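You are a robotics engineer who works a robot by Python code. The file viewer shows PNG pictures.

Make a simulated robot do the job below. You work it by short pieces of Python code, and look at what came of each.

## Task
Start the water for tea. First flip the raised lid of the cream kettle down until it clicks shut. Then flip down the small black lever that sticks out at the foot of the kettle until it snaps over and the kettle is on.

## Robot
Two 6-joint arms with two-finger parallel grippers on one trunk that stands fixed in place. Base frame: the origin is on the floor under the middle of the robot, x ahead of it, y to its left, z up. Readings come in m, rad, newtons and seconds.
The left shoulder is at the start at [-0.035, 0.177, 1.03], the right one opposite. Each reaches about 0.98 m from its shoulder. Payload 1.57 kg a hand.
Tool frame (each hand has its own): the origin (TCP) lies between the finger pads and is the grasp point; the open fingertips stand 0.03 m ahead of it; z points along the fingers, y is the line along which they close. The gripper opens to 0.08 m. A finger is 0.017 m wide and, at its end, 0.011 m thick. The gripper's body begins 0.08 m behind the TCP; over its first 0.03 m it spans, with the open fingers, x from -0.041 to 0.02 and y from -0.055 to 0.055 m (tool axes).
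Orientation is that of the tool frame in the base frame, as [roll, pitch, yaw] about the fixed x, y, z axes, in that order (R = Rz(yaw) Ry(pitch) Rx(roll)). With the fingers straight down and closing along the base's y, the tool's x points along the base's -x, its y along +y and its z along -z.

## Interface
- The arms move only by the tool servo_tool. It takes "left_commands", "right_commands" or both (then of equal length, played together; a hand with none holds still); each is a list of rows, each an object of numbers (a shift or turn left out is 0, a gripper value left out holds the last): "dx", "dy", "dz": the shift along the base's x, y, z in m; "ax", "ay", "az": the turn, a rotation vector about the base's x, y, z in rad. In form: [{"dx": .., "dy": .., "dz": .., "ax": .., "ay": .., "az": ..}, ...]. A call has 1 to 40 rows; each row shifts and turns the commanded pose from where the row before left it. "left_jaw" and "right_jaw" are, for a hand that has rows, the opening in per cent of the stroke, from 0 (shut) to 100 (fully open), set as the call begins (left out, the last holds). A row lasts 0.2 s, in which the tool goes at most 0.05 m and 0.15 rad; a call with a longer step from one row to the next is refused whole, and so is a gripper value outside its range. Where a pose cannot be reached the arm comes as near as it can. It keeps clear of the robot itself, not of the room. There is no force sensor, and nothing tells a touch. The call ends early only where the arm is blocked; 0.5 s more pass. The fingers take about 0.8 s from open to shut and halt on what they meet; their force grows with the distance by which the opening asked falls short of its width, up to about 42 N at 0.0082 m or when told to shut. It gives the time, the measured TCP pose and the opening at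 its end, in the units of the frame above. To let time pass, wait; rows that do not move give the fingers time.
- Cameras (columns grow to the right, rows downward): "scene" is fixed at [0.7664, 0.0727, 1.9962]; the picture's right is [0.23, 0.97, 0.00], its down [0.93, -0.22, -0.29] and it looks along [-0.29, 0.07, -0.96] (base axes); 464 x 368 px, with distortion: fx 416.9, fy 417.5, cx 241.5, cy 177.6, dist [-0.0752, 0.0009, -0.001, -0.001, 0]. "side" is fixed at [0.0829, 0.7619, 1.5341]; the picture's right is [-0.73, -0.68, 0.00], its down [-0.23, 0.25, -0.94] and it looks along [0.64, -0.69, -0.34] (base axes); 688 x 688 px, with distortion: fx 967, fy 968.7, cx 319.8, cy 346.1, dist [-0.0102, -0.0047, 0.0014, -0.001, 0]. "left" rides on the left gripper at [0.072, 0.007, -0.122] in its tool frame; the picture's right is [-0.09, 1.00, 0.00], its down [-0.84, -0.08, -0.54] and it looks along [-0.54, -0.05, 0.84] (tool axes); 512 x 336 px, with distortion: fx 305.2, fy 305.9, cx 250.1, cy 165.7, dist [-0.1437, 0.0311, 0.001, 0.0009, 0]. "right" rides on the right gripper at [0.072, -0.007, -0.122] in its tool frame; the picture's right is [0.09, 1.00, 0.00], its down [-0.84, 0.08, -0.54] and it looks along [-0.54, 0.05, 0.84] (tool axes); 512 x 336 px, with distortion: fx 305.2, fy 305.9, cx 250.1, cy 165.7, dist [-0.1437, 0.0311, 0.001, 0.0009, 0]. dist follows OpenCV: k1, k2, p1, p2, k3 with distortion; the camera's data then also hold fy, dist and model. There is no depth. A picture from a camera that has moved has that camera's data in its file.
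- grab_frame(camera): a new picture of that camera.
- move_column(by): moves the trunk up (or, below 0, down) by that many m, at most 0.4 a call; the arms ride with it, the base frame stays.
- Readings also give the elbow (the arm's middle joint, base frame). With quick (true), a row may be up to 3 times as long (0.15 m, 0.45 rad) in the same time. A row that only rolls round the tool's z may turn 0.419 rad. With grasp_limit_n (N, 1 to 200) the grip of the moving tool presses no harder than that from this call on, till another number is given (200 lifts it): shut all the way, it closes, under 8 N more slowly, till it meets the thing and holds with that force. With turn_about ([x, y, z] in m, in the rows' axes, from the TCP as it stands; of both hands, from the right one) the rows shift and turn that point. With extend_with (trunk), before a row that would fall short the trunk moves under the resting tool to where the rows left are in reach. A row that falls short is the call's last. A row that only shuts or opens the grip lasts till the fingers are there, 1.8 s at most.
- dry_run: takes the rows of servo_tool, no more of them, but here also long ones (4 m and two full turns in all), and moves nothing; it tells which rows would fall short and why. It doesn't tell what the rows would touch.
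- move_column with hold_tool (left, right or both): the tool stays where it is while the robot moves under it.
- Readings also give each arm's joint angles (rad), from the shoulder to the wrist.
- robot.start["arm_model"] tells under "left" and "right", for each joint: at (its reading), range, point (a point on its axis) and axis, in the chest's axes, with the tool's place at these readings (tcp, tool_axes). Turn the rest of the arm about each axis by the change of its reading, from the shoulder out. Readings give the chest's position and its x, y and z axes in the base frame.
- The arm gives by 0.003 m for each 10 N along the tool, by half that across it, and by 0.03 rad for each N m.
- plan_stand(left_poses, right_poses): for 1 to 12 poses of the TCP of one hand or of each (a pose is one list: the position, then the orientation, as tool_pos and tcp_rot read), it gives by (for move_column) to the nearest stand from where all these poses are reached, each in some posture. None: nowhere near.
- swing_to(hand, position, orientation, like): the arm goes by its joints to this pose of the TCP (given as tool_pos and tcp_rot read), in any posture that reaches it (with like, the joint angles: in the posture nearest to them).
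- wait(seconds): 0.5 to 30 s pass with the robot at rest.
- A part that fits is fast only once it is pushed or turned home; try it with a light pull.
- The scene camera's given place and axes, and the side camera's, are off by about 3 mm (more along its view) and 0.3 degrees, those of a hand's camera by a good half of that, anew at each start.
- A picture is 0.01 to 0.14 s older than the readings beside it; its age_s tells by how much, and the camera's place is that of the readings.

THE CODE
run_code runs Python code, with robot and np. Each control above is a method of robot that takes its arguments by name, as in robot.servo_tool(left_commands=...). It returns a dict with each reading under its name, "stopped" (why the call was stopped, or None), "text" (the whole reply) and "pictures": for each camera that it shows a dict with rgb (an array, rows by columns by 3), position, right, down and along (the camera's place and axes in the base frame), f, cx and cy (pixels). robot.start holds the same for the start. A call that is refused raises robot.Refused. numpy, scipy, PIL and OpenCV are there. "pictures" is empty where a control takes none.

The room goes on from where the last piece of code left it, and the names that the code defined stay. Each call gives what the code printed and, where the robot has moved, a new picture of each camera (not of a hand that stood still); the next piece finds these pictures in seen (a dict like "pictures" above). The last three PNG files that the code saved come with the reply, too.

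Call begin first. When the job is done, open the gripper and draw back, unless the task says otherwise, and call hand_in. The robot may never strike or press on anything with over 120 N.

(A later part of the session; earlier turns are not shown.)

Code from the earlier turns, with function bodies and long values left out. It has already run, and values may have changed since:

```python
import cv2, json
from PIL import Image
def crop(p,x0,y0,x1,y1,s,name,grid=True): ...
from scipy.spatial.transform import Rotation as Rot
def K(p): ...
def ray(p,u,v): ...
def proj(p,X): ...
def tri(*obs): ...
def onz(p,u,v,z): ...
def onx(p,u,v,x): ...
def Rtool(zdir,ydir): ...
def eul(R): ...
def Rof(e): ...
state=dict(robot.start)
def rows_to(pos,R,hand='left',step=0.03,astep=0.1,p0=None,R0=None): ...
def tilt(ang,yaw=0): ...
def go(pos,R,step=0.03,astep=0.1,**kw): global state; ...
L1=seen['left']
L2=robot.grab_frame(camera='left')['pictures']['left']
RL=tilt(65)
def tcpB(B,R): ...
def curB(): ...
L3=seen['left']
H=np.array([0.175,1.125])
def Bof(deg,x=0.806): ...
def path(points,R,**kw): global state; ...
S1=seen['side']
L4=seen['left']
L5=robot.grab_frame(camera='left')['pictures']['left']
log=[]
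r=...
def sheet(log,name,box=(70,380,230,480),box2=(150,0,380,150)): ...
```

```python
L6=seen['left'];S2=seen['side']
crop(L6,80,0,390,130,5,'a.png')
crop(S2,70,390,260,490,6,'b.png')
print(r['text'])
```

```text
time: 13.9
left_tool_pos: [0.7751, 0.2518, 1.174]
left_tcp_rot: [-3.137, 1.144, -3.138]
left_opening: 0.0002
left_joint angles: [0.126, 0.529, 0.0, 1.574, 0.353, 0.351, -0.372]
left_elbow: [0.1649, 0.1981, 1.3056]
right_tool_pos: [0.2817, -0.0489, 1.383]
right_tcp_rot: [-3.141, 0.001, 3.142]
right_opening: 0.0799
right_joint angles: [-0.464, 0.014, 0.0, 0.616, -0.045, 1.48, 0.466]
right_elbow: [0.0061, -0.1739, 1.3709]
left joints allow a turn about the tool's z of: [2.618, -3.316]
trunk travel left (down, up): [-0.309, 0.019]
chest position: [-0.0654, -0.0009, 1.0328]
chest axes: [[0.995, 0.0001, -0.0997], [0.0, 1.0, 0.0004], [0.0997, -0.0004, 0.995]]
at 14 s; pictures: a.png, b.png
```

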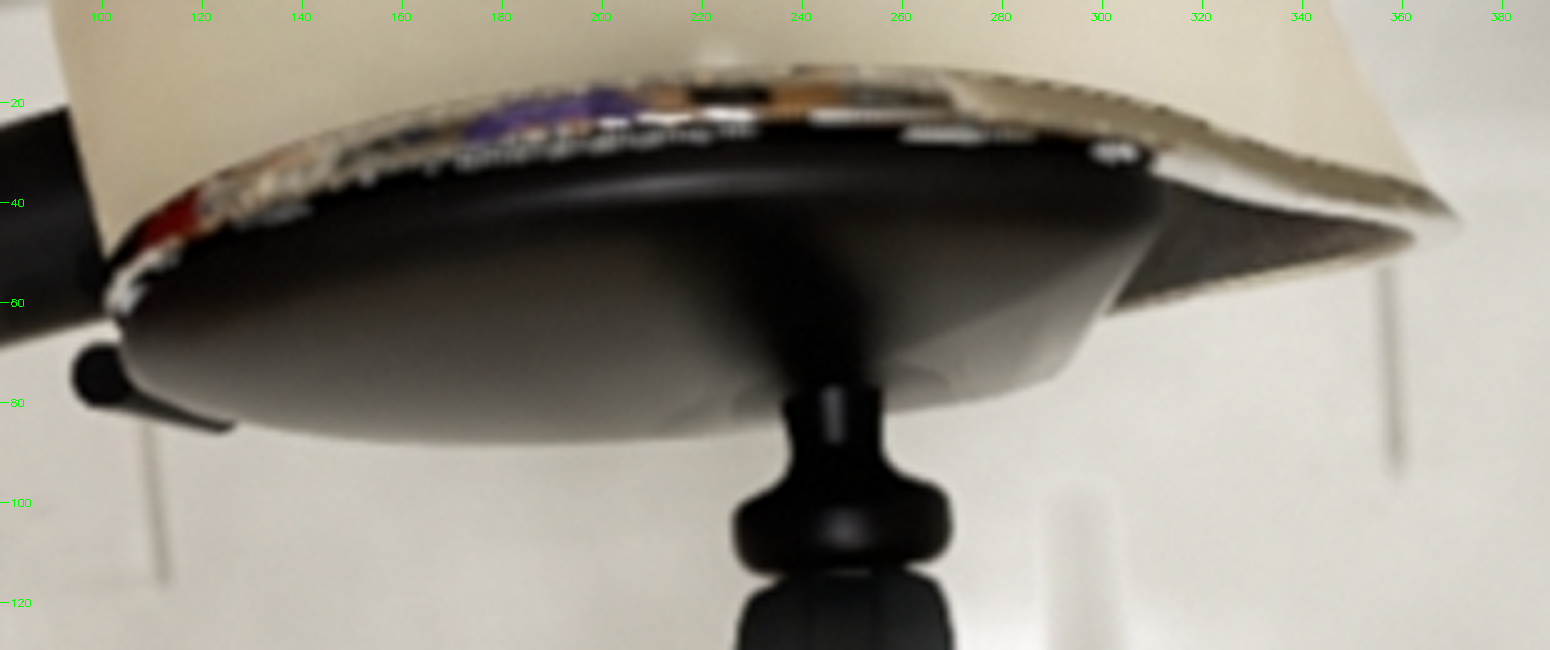

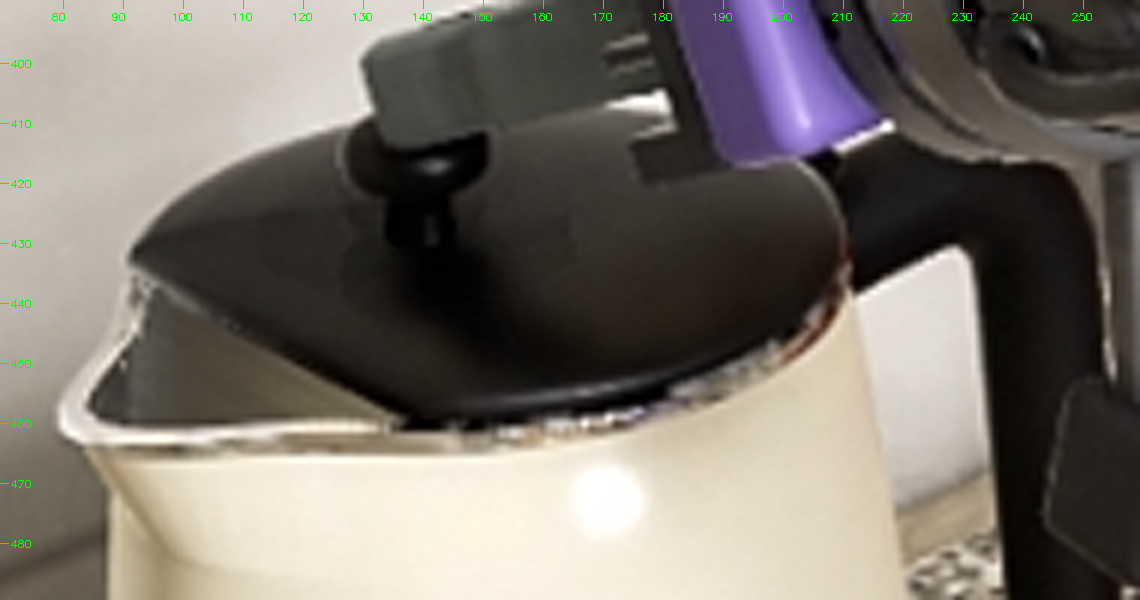

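```python
r=go(tcpB([0.80,0.25,1.19],RL),RL,step=0.012)
r=go([0.64,0.2,1.21],RL,step=0.025)
RV=tilt(28,33)
p1=[0.63,0.15,1.08]
rows=rows_to(p1,RV)+rows_to([0.685,0.167,0.95],RV,p0=p1,R0=RV)
print(robot.dry_run(left_commands=rows)['text'])
r=go(p1,RV,step=0.02,astep=0.08)
print(r['text'])
```

```text
stopped None pos [0.7772, 0.2502, 1.2057] err [ 0.0008  0.0002 -0.0047] rot err [ 0.0007  0.0175 -0.0002] open 0.0002
stopped None pos [0.6411, 0.197, 1.2078] err [ 0.0011 -0.003  -0.0022] rot err [ 0.0003 -0.0005  0.0021] open 0.0002
every row is in reach
stopped None pos [0.6314, 0.1505, 1.0813] err [0.0014 0.0005 0.0013] rot err [ 0.0012 -0.0044  0.0059] open 0.0002
time: 19.3
left_tool_pos: [0.6314, 0.1505, 1.0813]
left_tcp_rot: [-3.14, 0.493, -2.559]
left_opening: 0.0002
left_joint angles: [-0.15, 0.421, 0.0, 1.604, -0.374, 1.115, 0.833]
left_elbow: [0.1349, 0.1567, 1.3263]
right_tool_pos: [0.2816, -0.0474, 1.3818]
right_tcp_rot: [-3.141, 0.0, 3.142]
right_opening: 0.0799
right_joint angles: [-0.464, 0.016, 0.0, 0.613, -0.045, 1.48, 0.466]
right_elbow: [0.0053, -0.1717, 1.3705]
left joints allow a turn about the tool's z of: [3.84, -2.094]
trunk travel left (down, up): [-0.309, 0.019]
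chest position: [-0.064, -0.0012, 1.0331]
chest axes: [[0.9948, 0.0, -0.1014], [0.0, 1.0, 0.0], [0.1014, 0.0, 0.9948]]
at 19 s; pictures: scene, left, side
```

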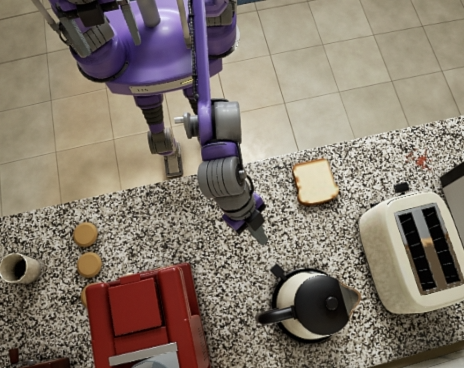

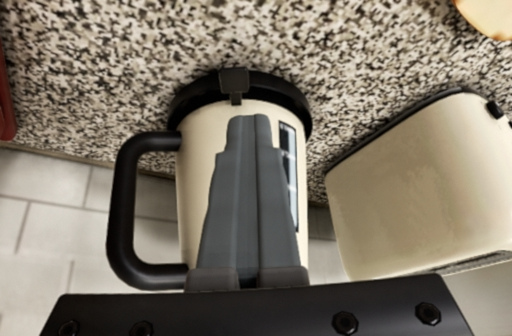

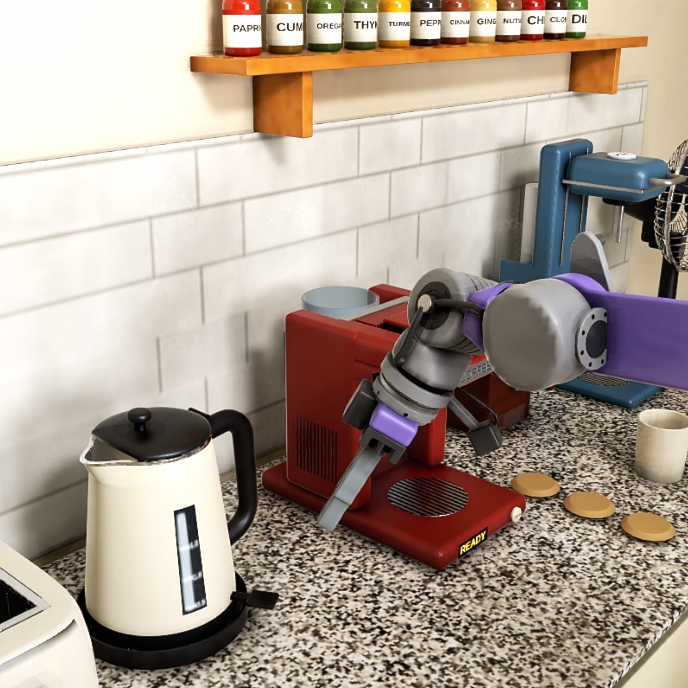

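```python
L7=seen['left'];S3=seen['side']
crop(L7,190,45,290,125,10,'a.png')
crop(S3,205,570,305,650,10,'b.png')
```

```text
at 19 s; pictures: a.png, b.png
```

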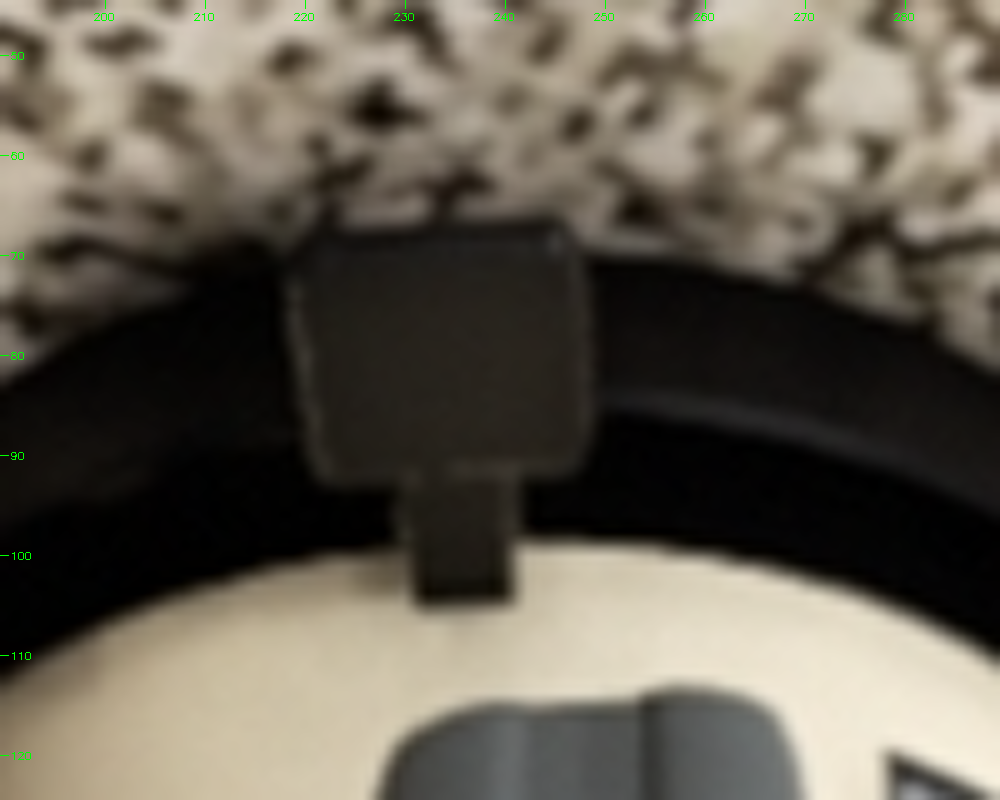

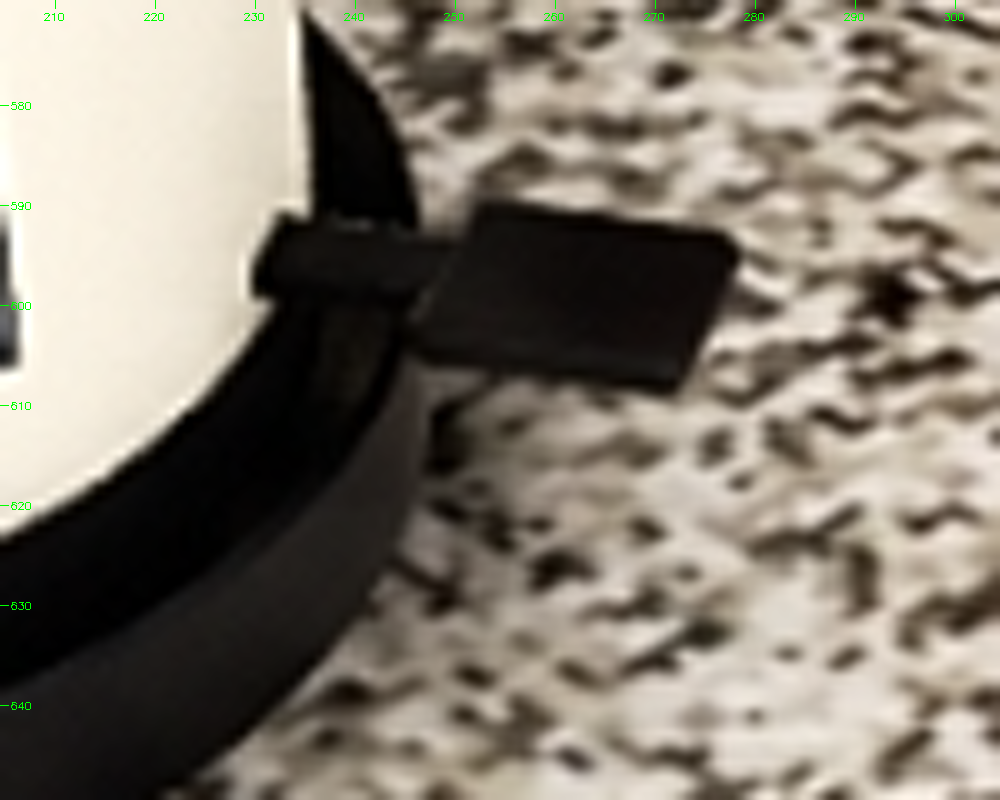

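```python
cs=[tri((L7,218,70),(S3,278.5,593)),tri((L7,247.5,68.5),(S3,272.5,605.5)),tri((L7,248.5,91.5),(S3,246,602)),tri((L7,221.5,93),(S3,252.5,589.5))]
for c in cs: print(c)
root=tri((L7,236,105),(S3,231,593.5));print('root',root)
cen=np.mean([c[0] for c in cs],0);tip=(cs[0][0]+cs[1][0])/2
print(cen,tip,tip-root[0],np.linalg.norm(tip-root[0]))
print('base rim',tri((L7,251,84.5),(S3,239.5,615)))
```

```text
(array([0.6986, 0.1638, 0.9549]), [array([-0.1,  0.2]), array([0.1, 0.2])])
(array([0.6851, 0.1853, 0.9566]), [array([-0.2,  0.7]), array([0.4, 0.5])])
(array([0.7094, 0.1995, 0.9567]), [array([-0.1,  0.3]), array([0.2, 0.3])])
(array([0.7229, 0.1781, 0.9554]), [array([ 0. , -0.2]), array([-0.1, -0.1])])
root (array([0.7334, 0.1984, 0.9552]), [array([-0.1,  0.3]), array([0.2, 0.3])])
[0.704  0.1817 0.9559] [0.6919 0.1746 0.9557] [-0.0415 -0.0238  0.0005] 0.047871744061523336
base rim (array([0.7135, 0.2051, 0.942 ]), [array([-0.1,  0.4]), array([0.2, 0.4])])
at 19 s; pictures: none, as the robot has not moved
```

```python
RV=tilt(25,30)
rt0=root[0];u=(tip-rt0);u[2]=0;u/=np.linalg.norm(u)
B0=rt0+0.039*u;B0[2]=0.995
r=go(tcpB(B0,RV),RV,step=0.015)
B0[2]=0.968
r=go(tcpB(B0,RV),RV,step=0.008)
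print(B0,curB())
s=robot.grab_frame(camera='side')['pictures']['side'];l=robot.grab_frame(camera='left')['pictures']['left']
crop(s,205,540,325,650,7,'a.png');crop(l,170,40,330,170,6,'b.png')
```

```text
stopped None pos [0.6947, 0.1754, 1.0252] err [-0.0006 -0.0011 -0.0006] rot err [-0.0019  0.0062 -0.0023] open 0.0002
stopped None pos [0.6951, 0.1757, 1.0013] err [-0.0002 -0.0008  0.0025] rot err [-0.0028 -0.0035 -0.002 ] open 0.0002
[0.6996 0.179  0.968 ] [0.6995 0.1781 0.9705]
at 22 s; pictures: scene, left, side, a.png, b.png
```

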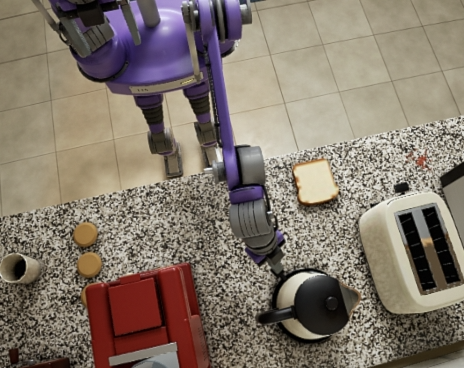

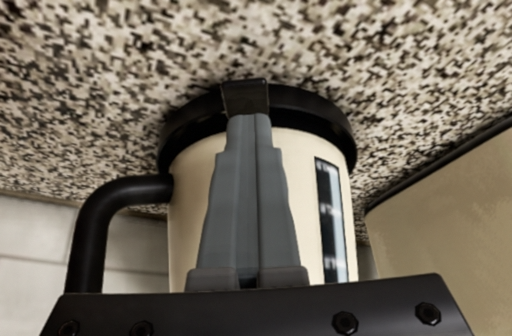

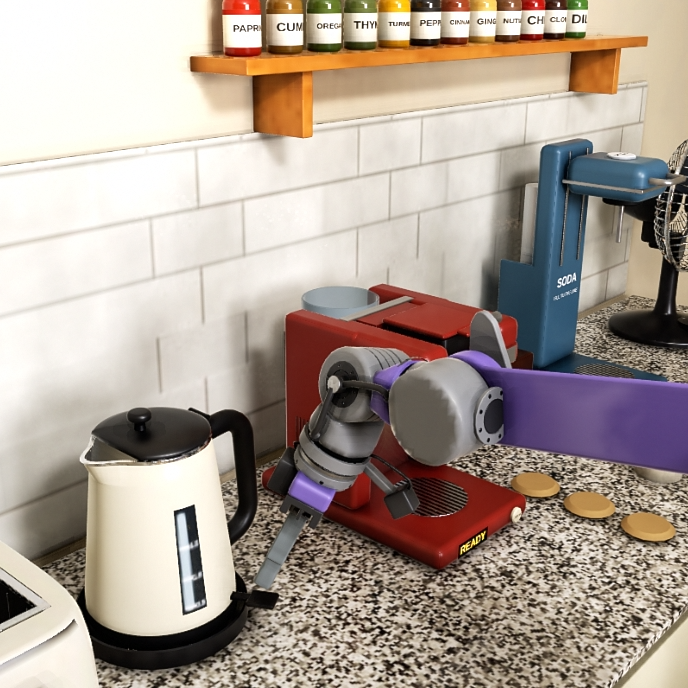

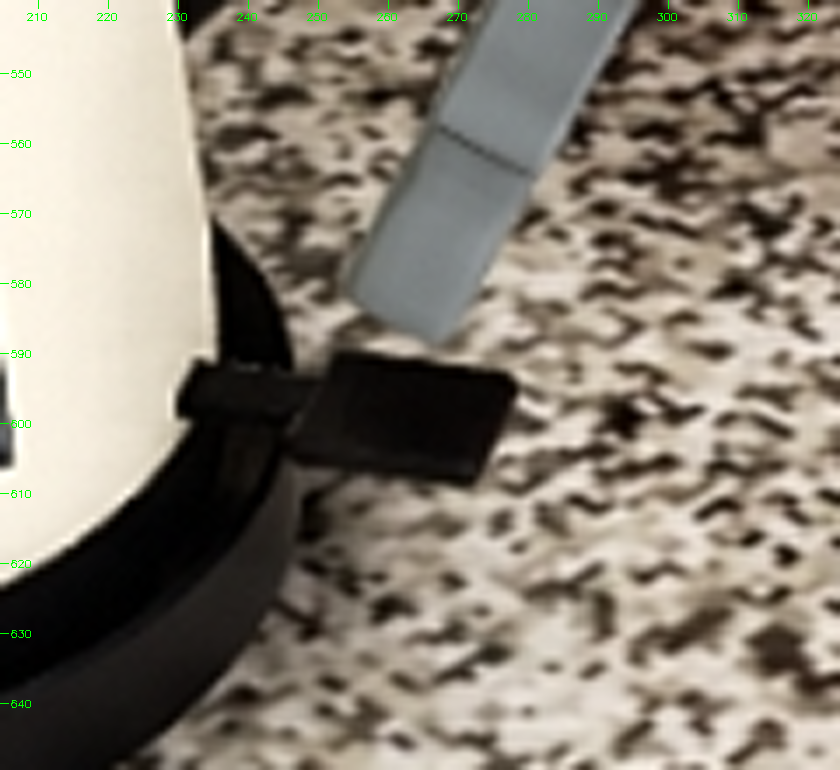

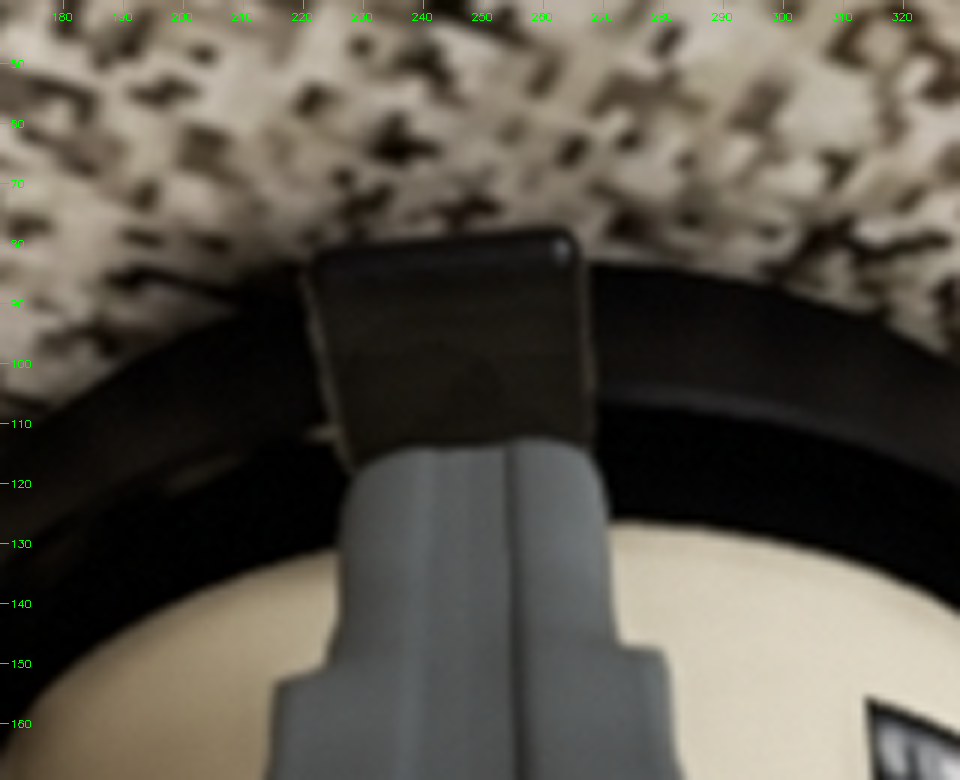

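```python
def rel(d,n=1):
    r=robot.servo_tool(left_commands=[dict(dx=d[0]/n,dy=d[1]/n,dz=d[2]/n)]*n);state.update(r)
    print('stopped',r['stopped'],'B',curB(),'chest',r['chest axes'][0]);return r
def snap(): return (robot.grab_frame(camera='side')['pictures']['side'],robot.grab_frame(camera='left')['pictures']['left'])
def sheet(log,name,box=(205,560,305,660),box2=(180,40,320,180)):
    a=np.hstack([cv2.resize(np.ascontiguousarray(s['rgb'][box[1]:box[3],box[0]:box[2]]),(400,400),interpolation=cv2.INTER_CUBIC) for s,l in log])
    b=np.hstack([cv2.resize(np.ascontiguousarray(l['rgb'][box2[1]:box2[3],box2[0]:box2[2]]),(400,400),interpolation=cv2.INTER_CUBIC) for s,l in log])
    im=np.vstack([a,b]);im=(255*(im/255.)**0.7).astype(np.uint8)
    Image.fromarray(im).save(name)
log=[]
for dz,n in ((-0.012,3),(-0.004,2),(-0.003,2),(-0.003,2)):
    rel([0,0,dz],n);log.append(snap())
sheet(log,'a.png')
```

```text
stopped None B [0.6987 0.1804 0.9563] chest [0.9949, 0.0, -0.1014]
stopped None B [0.6994 0.1804 0.9534] chest [0.9948, 0.0, -0.1014]
stopped None B [0.6973 0.1787 0.9508] chest [0.9949, 0.0, -0.1013]
stopped None B [0.6985 0.1792 0.9464] chest [0.9948, 0.0, -0.1014]
at 25 s; pictures: scene, left, side, a.png
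```

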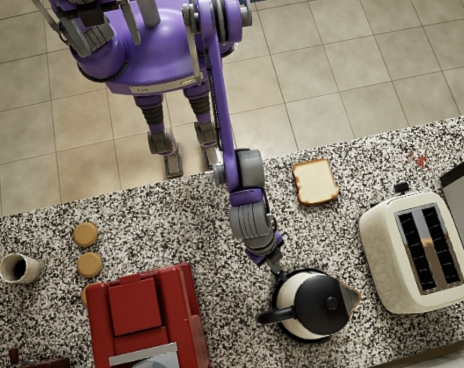

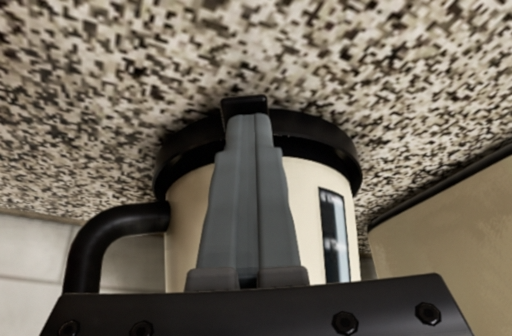

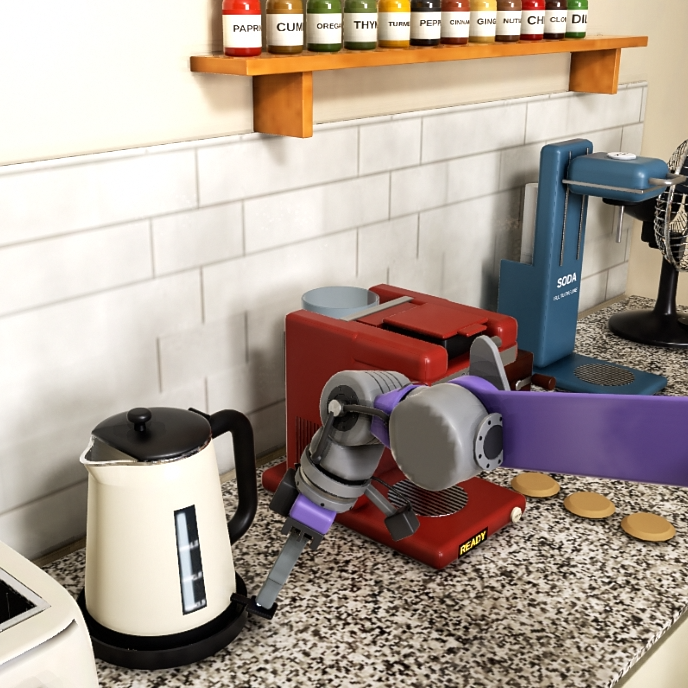

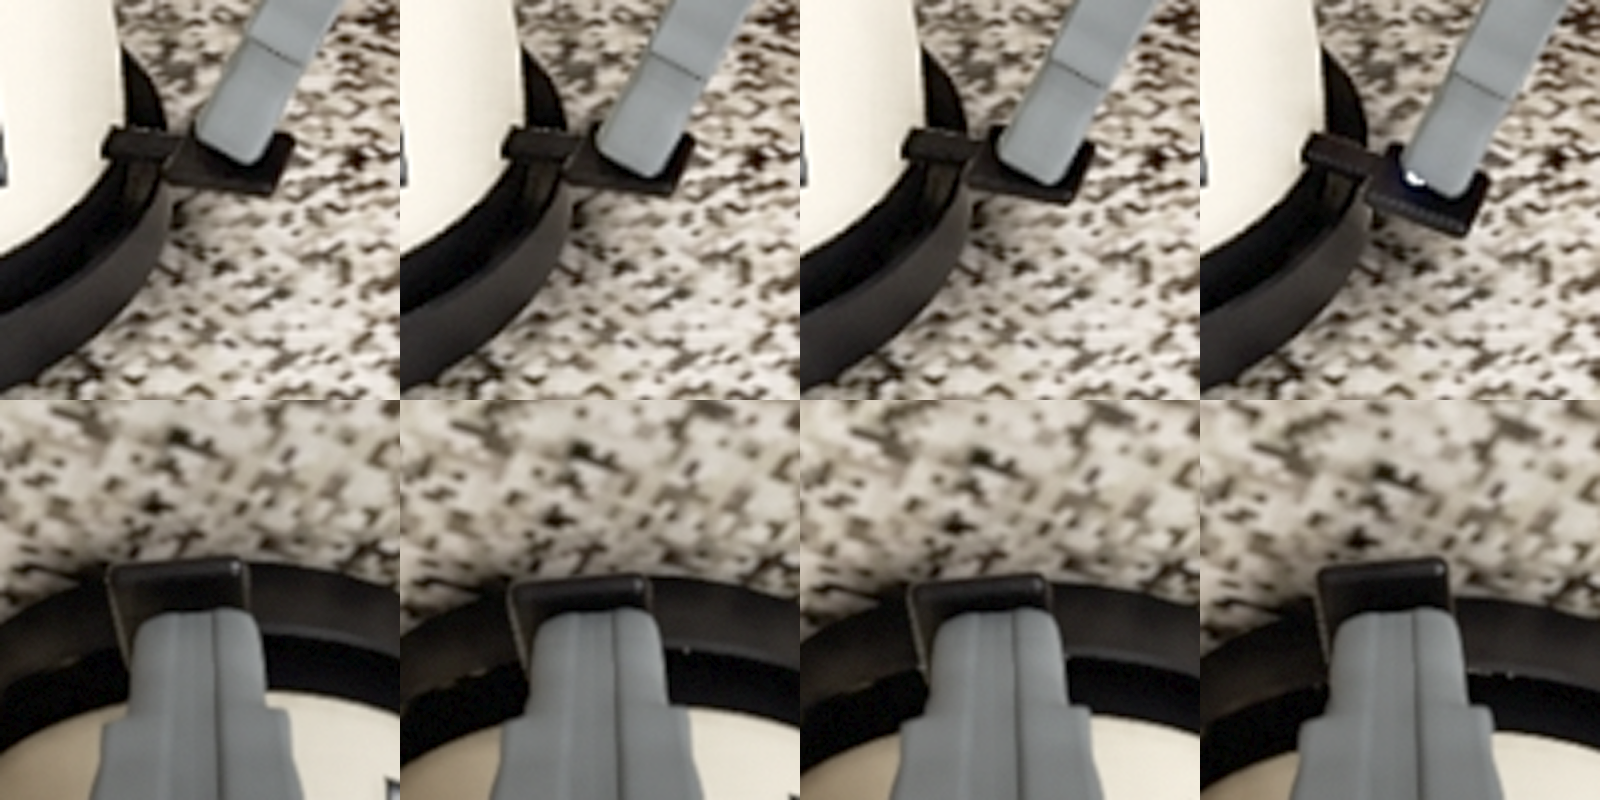

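```python
rel([-0.008,-0.005,0.04],5)
robot.wait(seconds=1.5)
s,l=snap()
crop(s,205,540,325,650,7,'a.png');crop(l,170,0,330,140,6,'b.png')
```

```text
stopped None B [0.6915 0.1732 0.9878] chest [0.9949, 0.0, -0.1013]
at 28 s; pictures: scene, left, side, a.png, b.png
```

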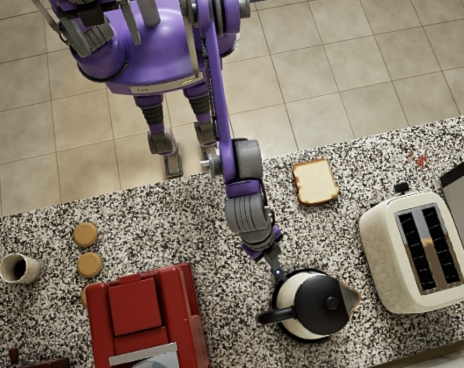

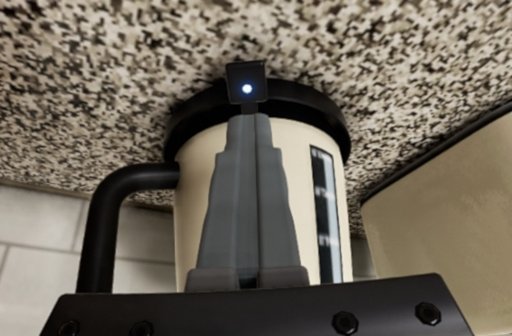

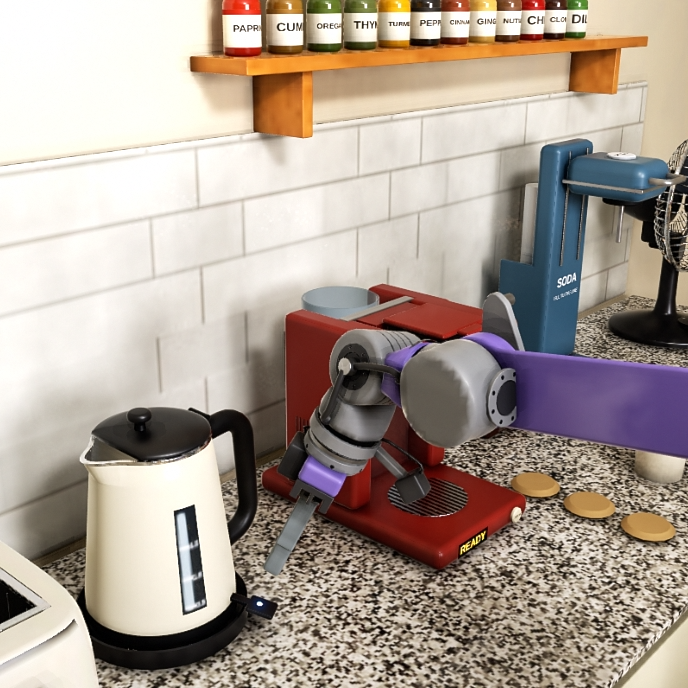

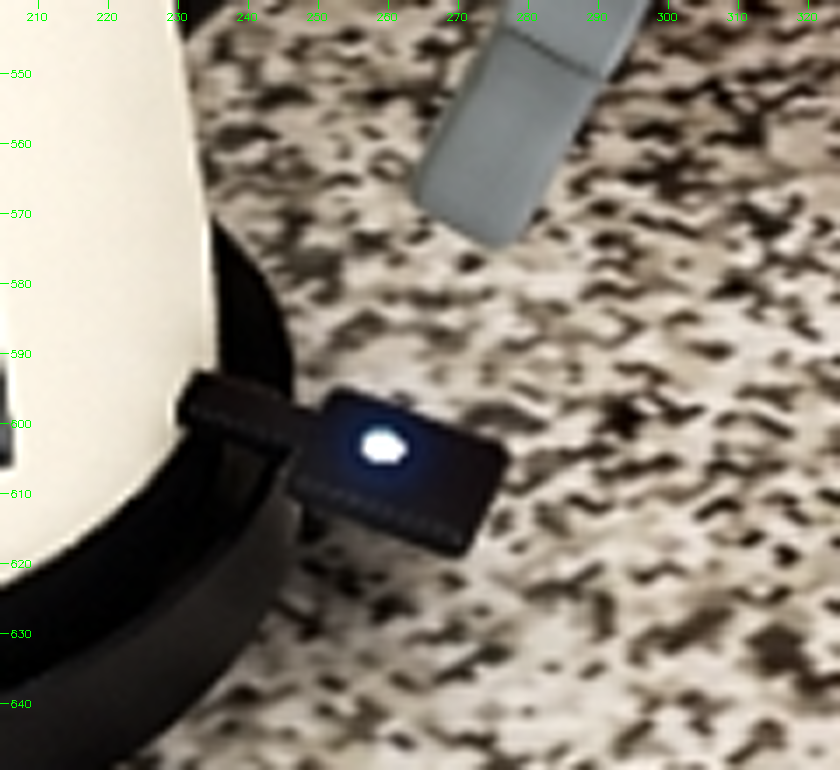

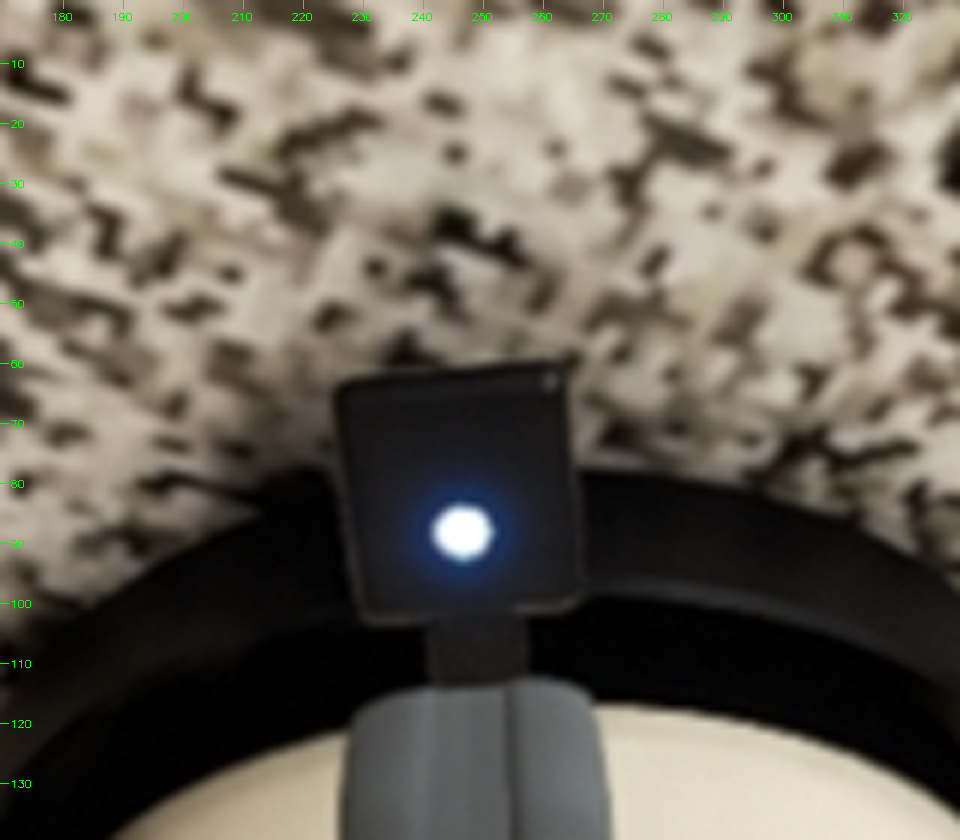

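```python
r=go([0.61,0.15,1.12],RV,step=0.02)
r=go([0.48,0.27,1.26],tilt(25),step=0.025,astep=0.08,left_jaw=100)
robot.wait(seconds=2)
s,l=snap()
crop(s,60,380,300,688,3,'a.png')
```

```text
stopped None pos [0.6105, 0.1501, 1.1181] err [ 0.0005  0.0001 -0.0019] rot err [ 0.0059 -0.0055 -0.0019] open 0.0002
stopped None pos [0.4762, 0.2696, 1.2623] err [-0.0038 -0.0004  0.0023] rot err [-0.0014 -0.0007  0.0029] open 0.0795
at 34 s; pictures: scene, left, side, a.png
```

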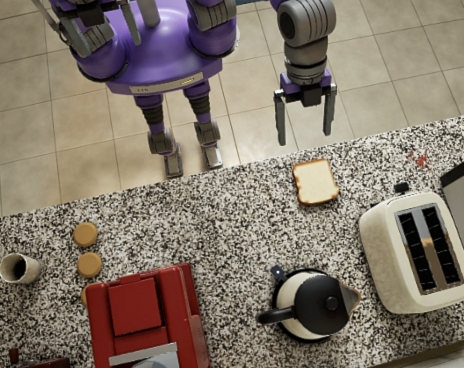

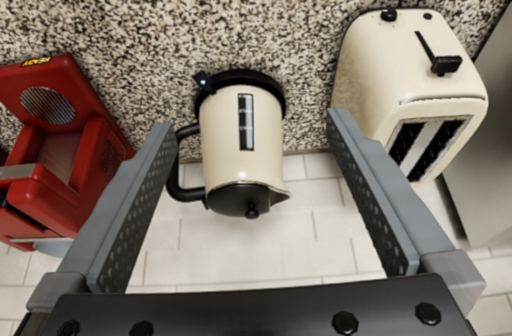

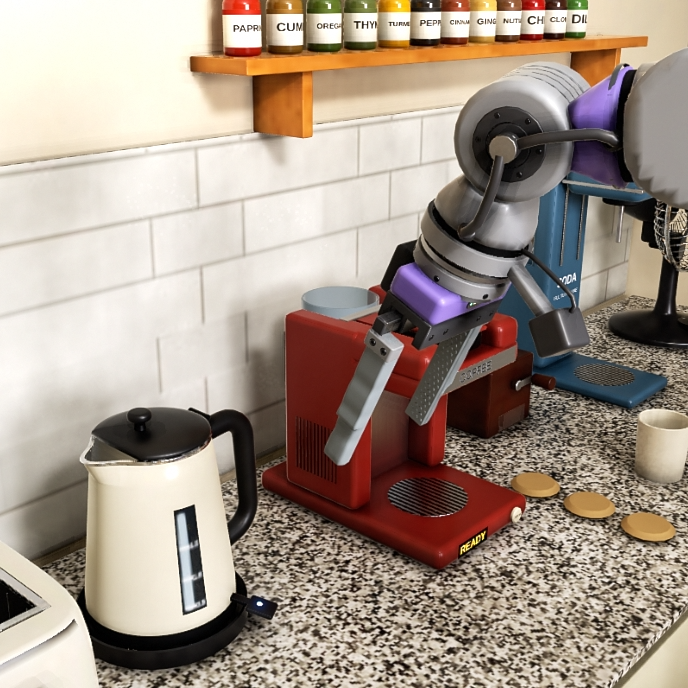

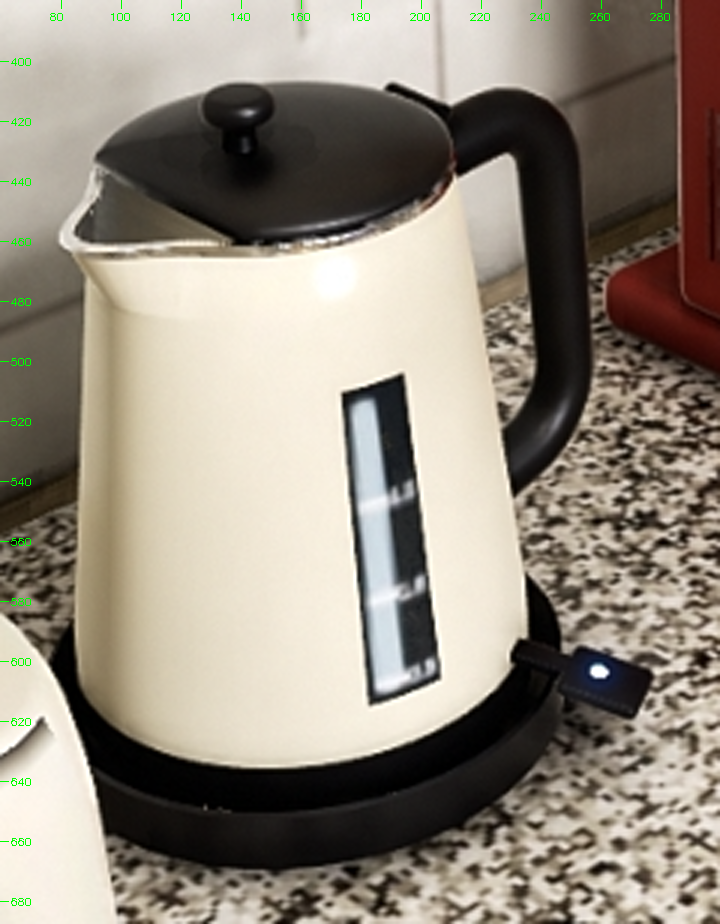

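Request:
hand_in()

```text
Handed in.
```

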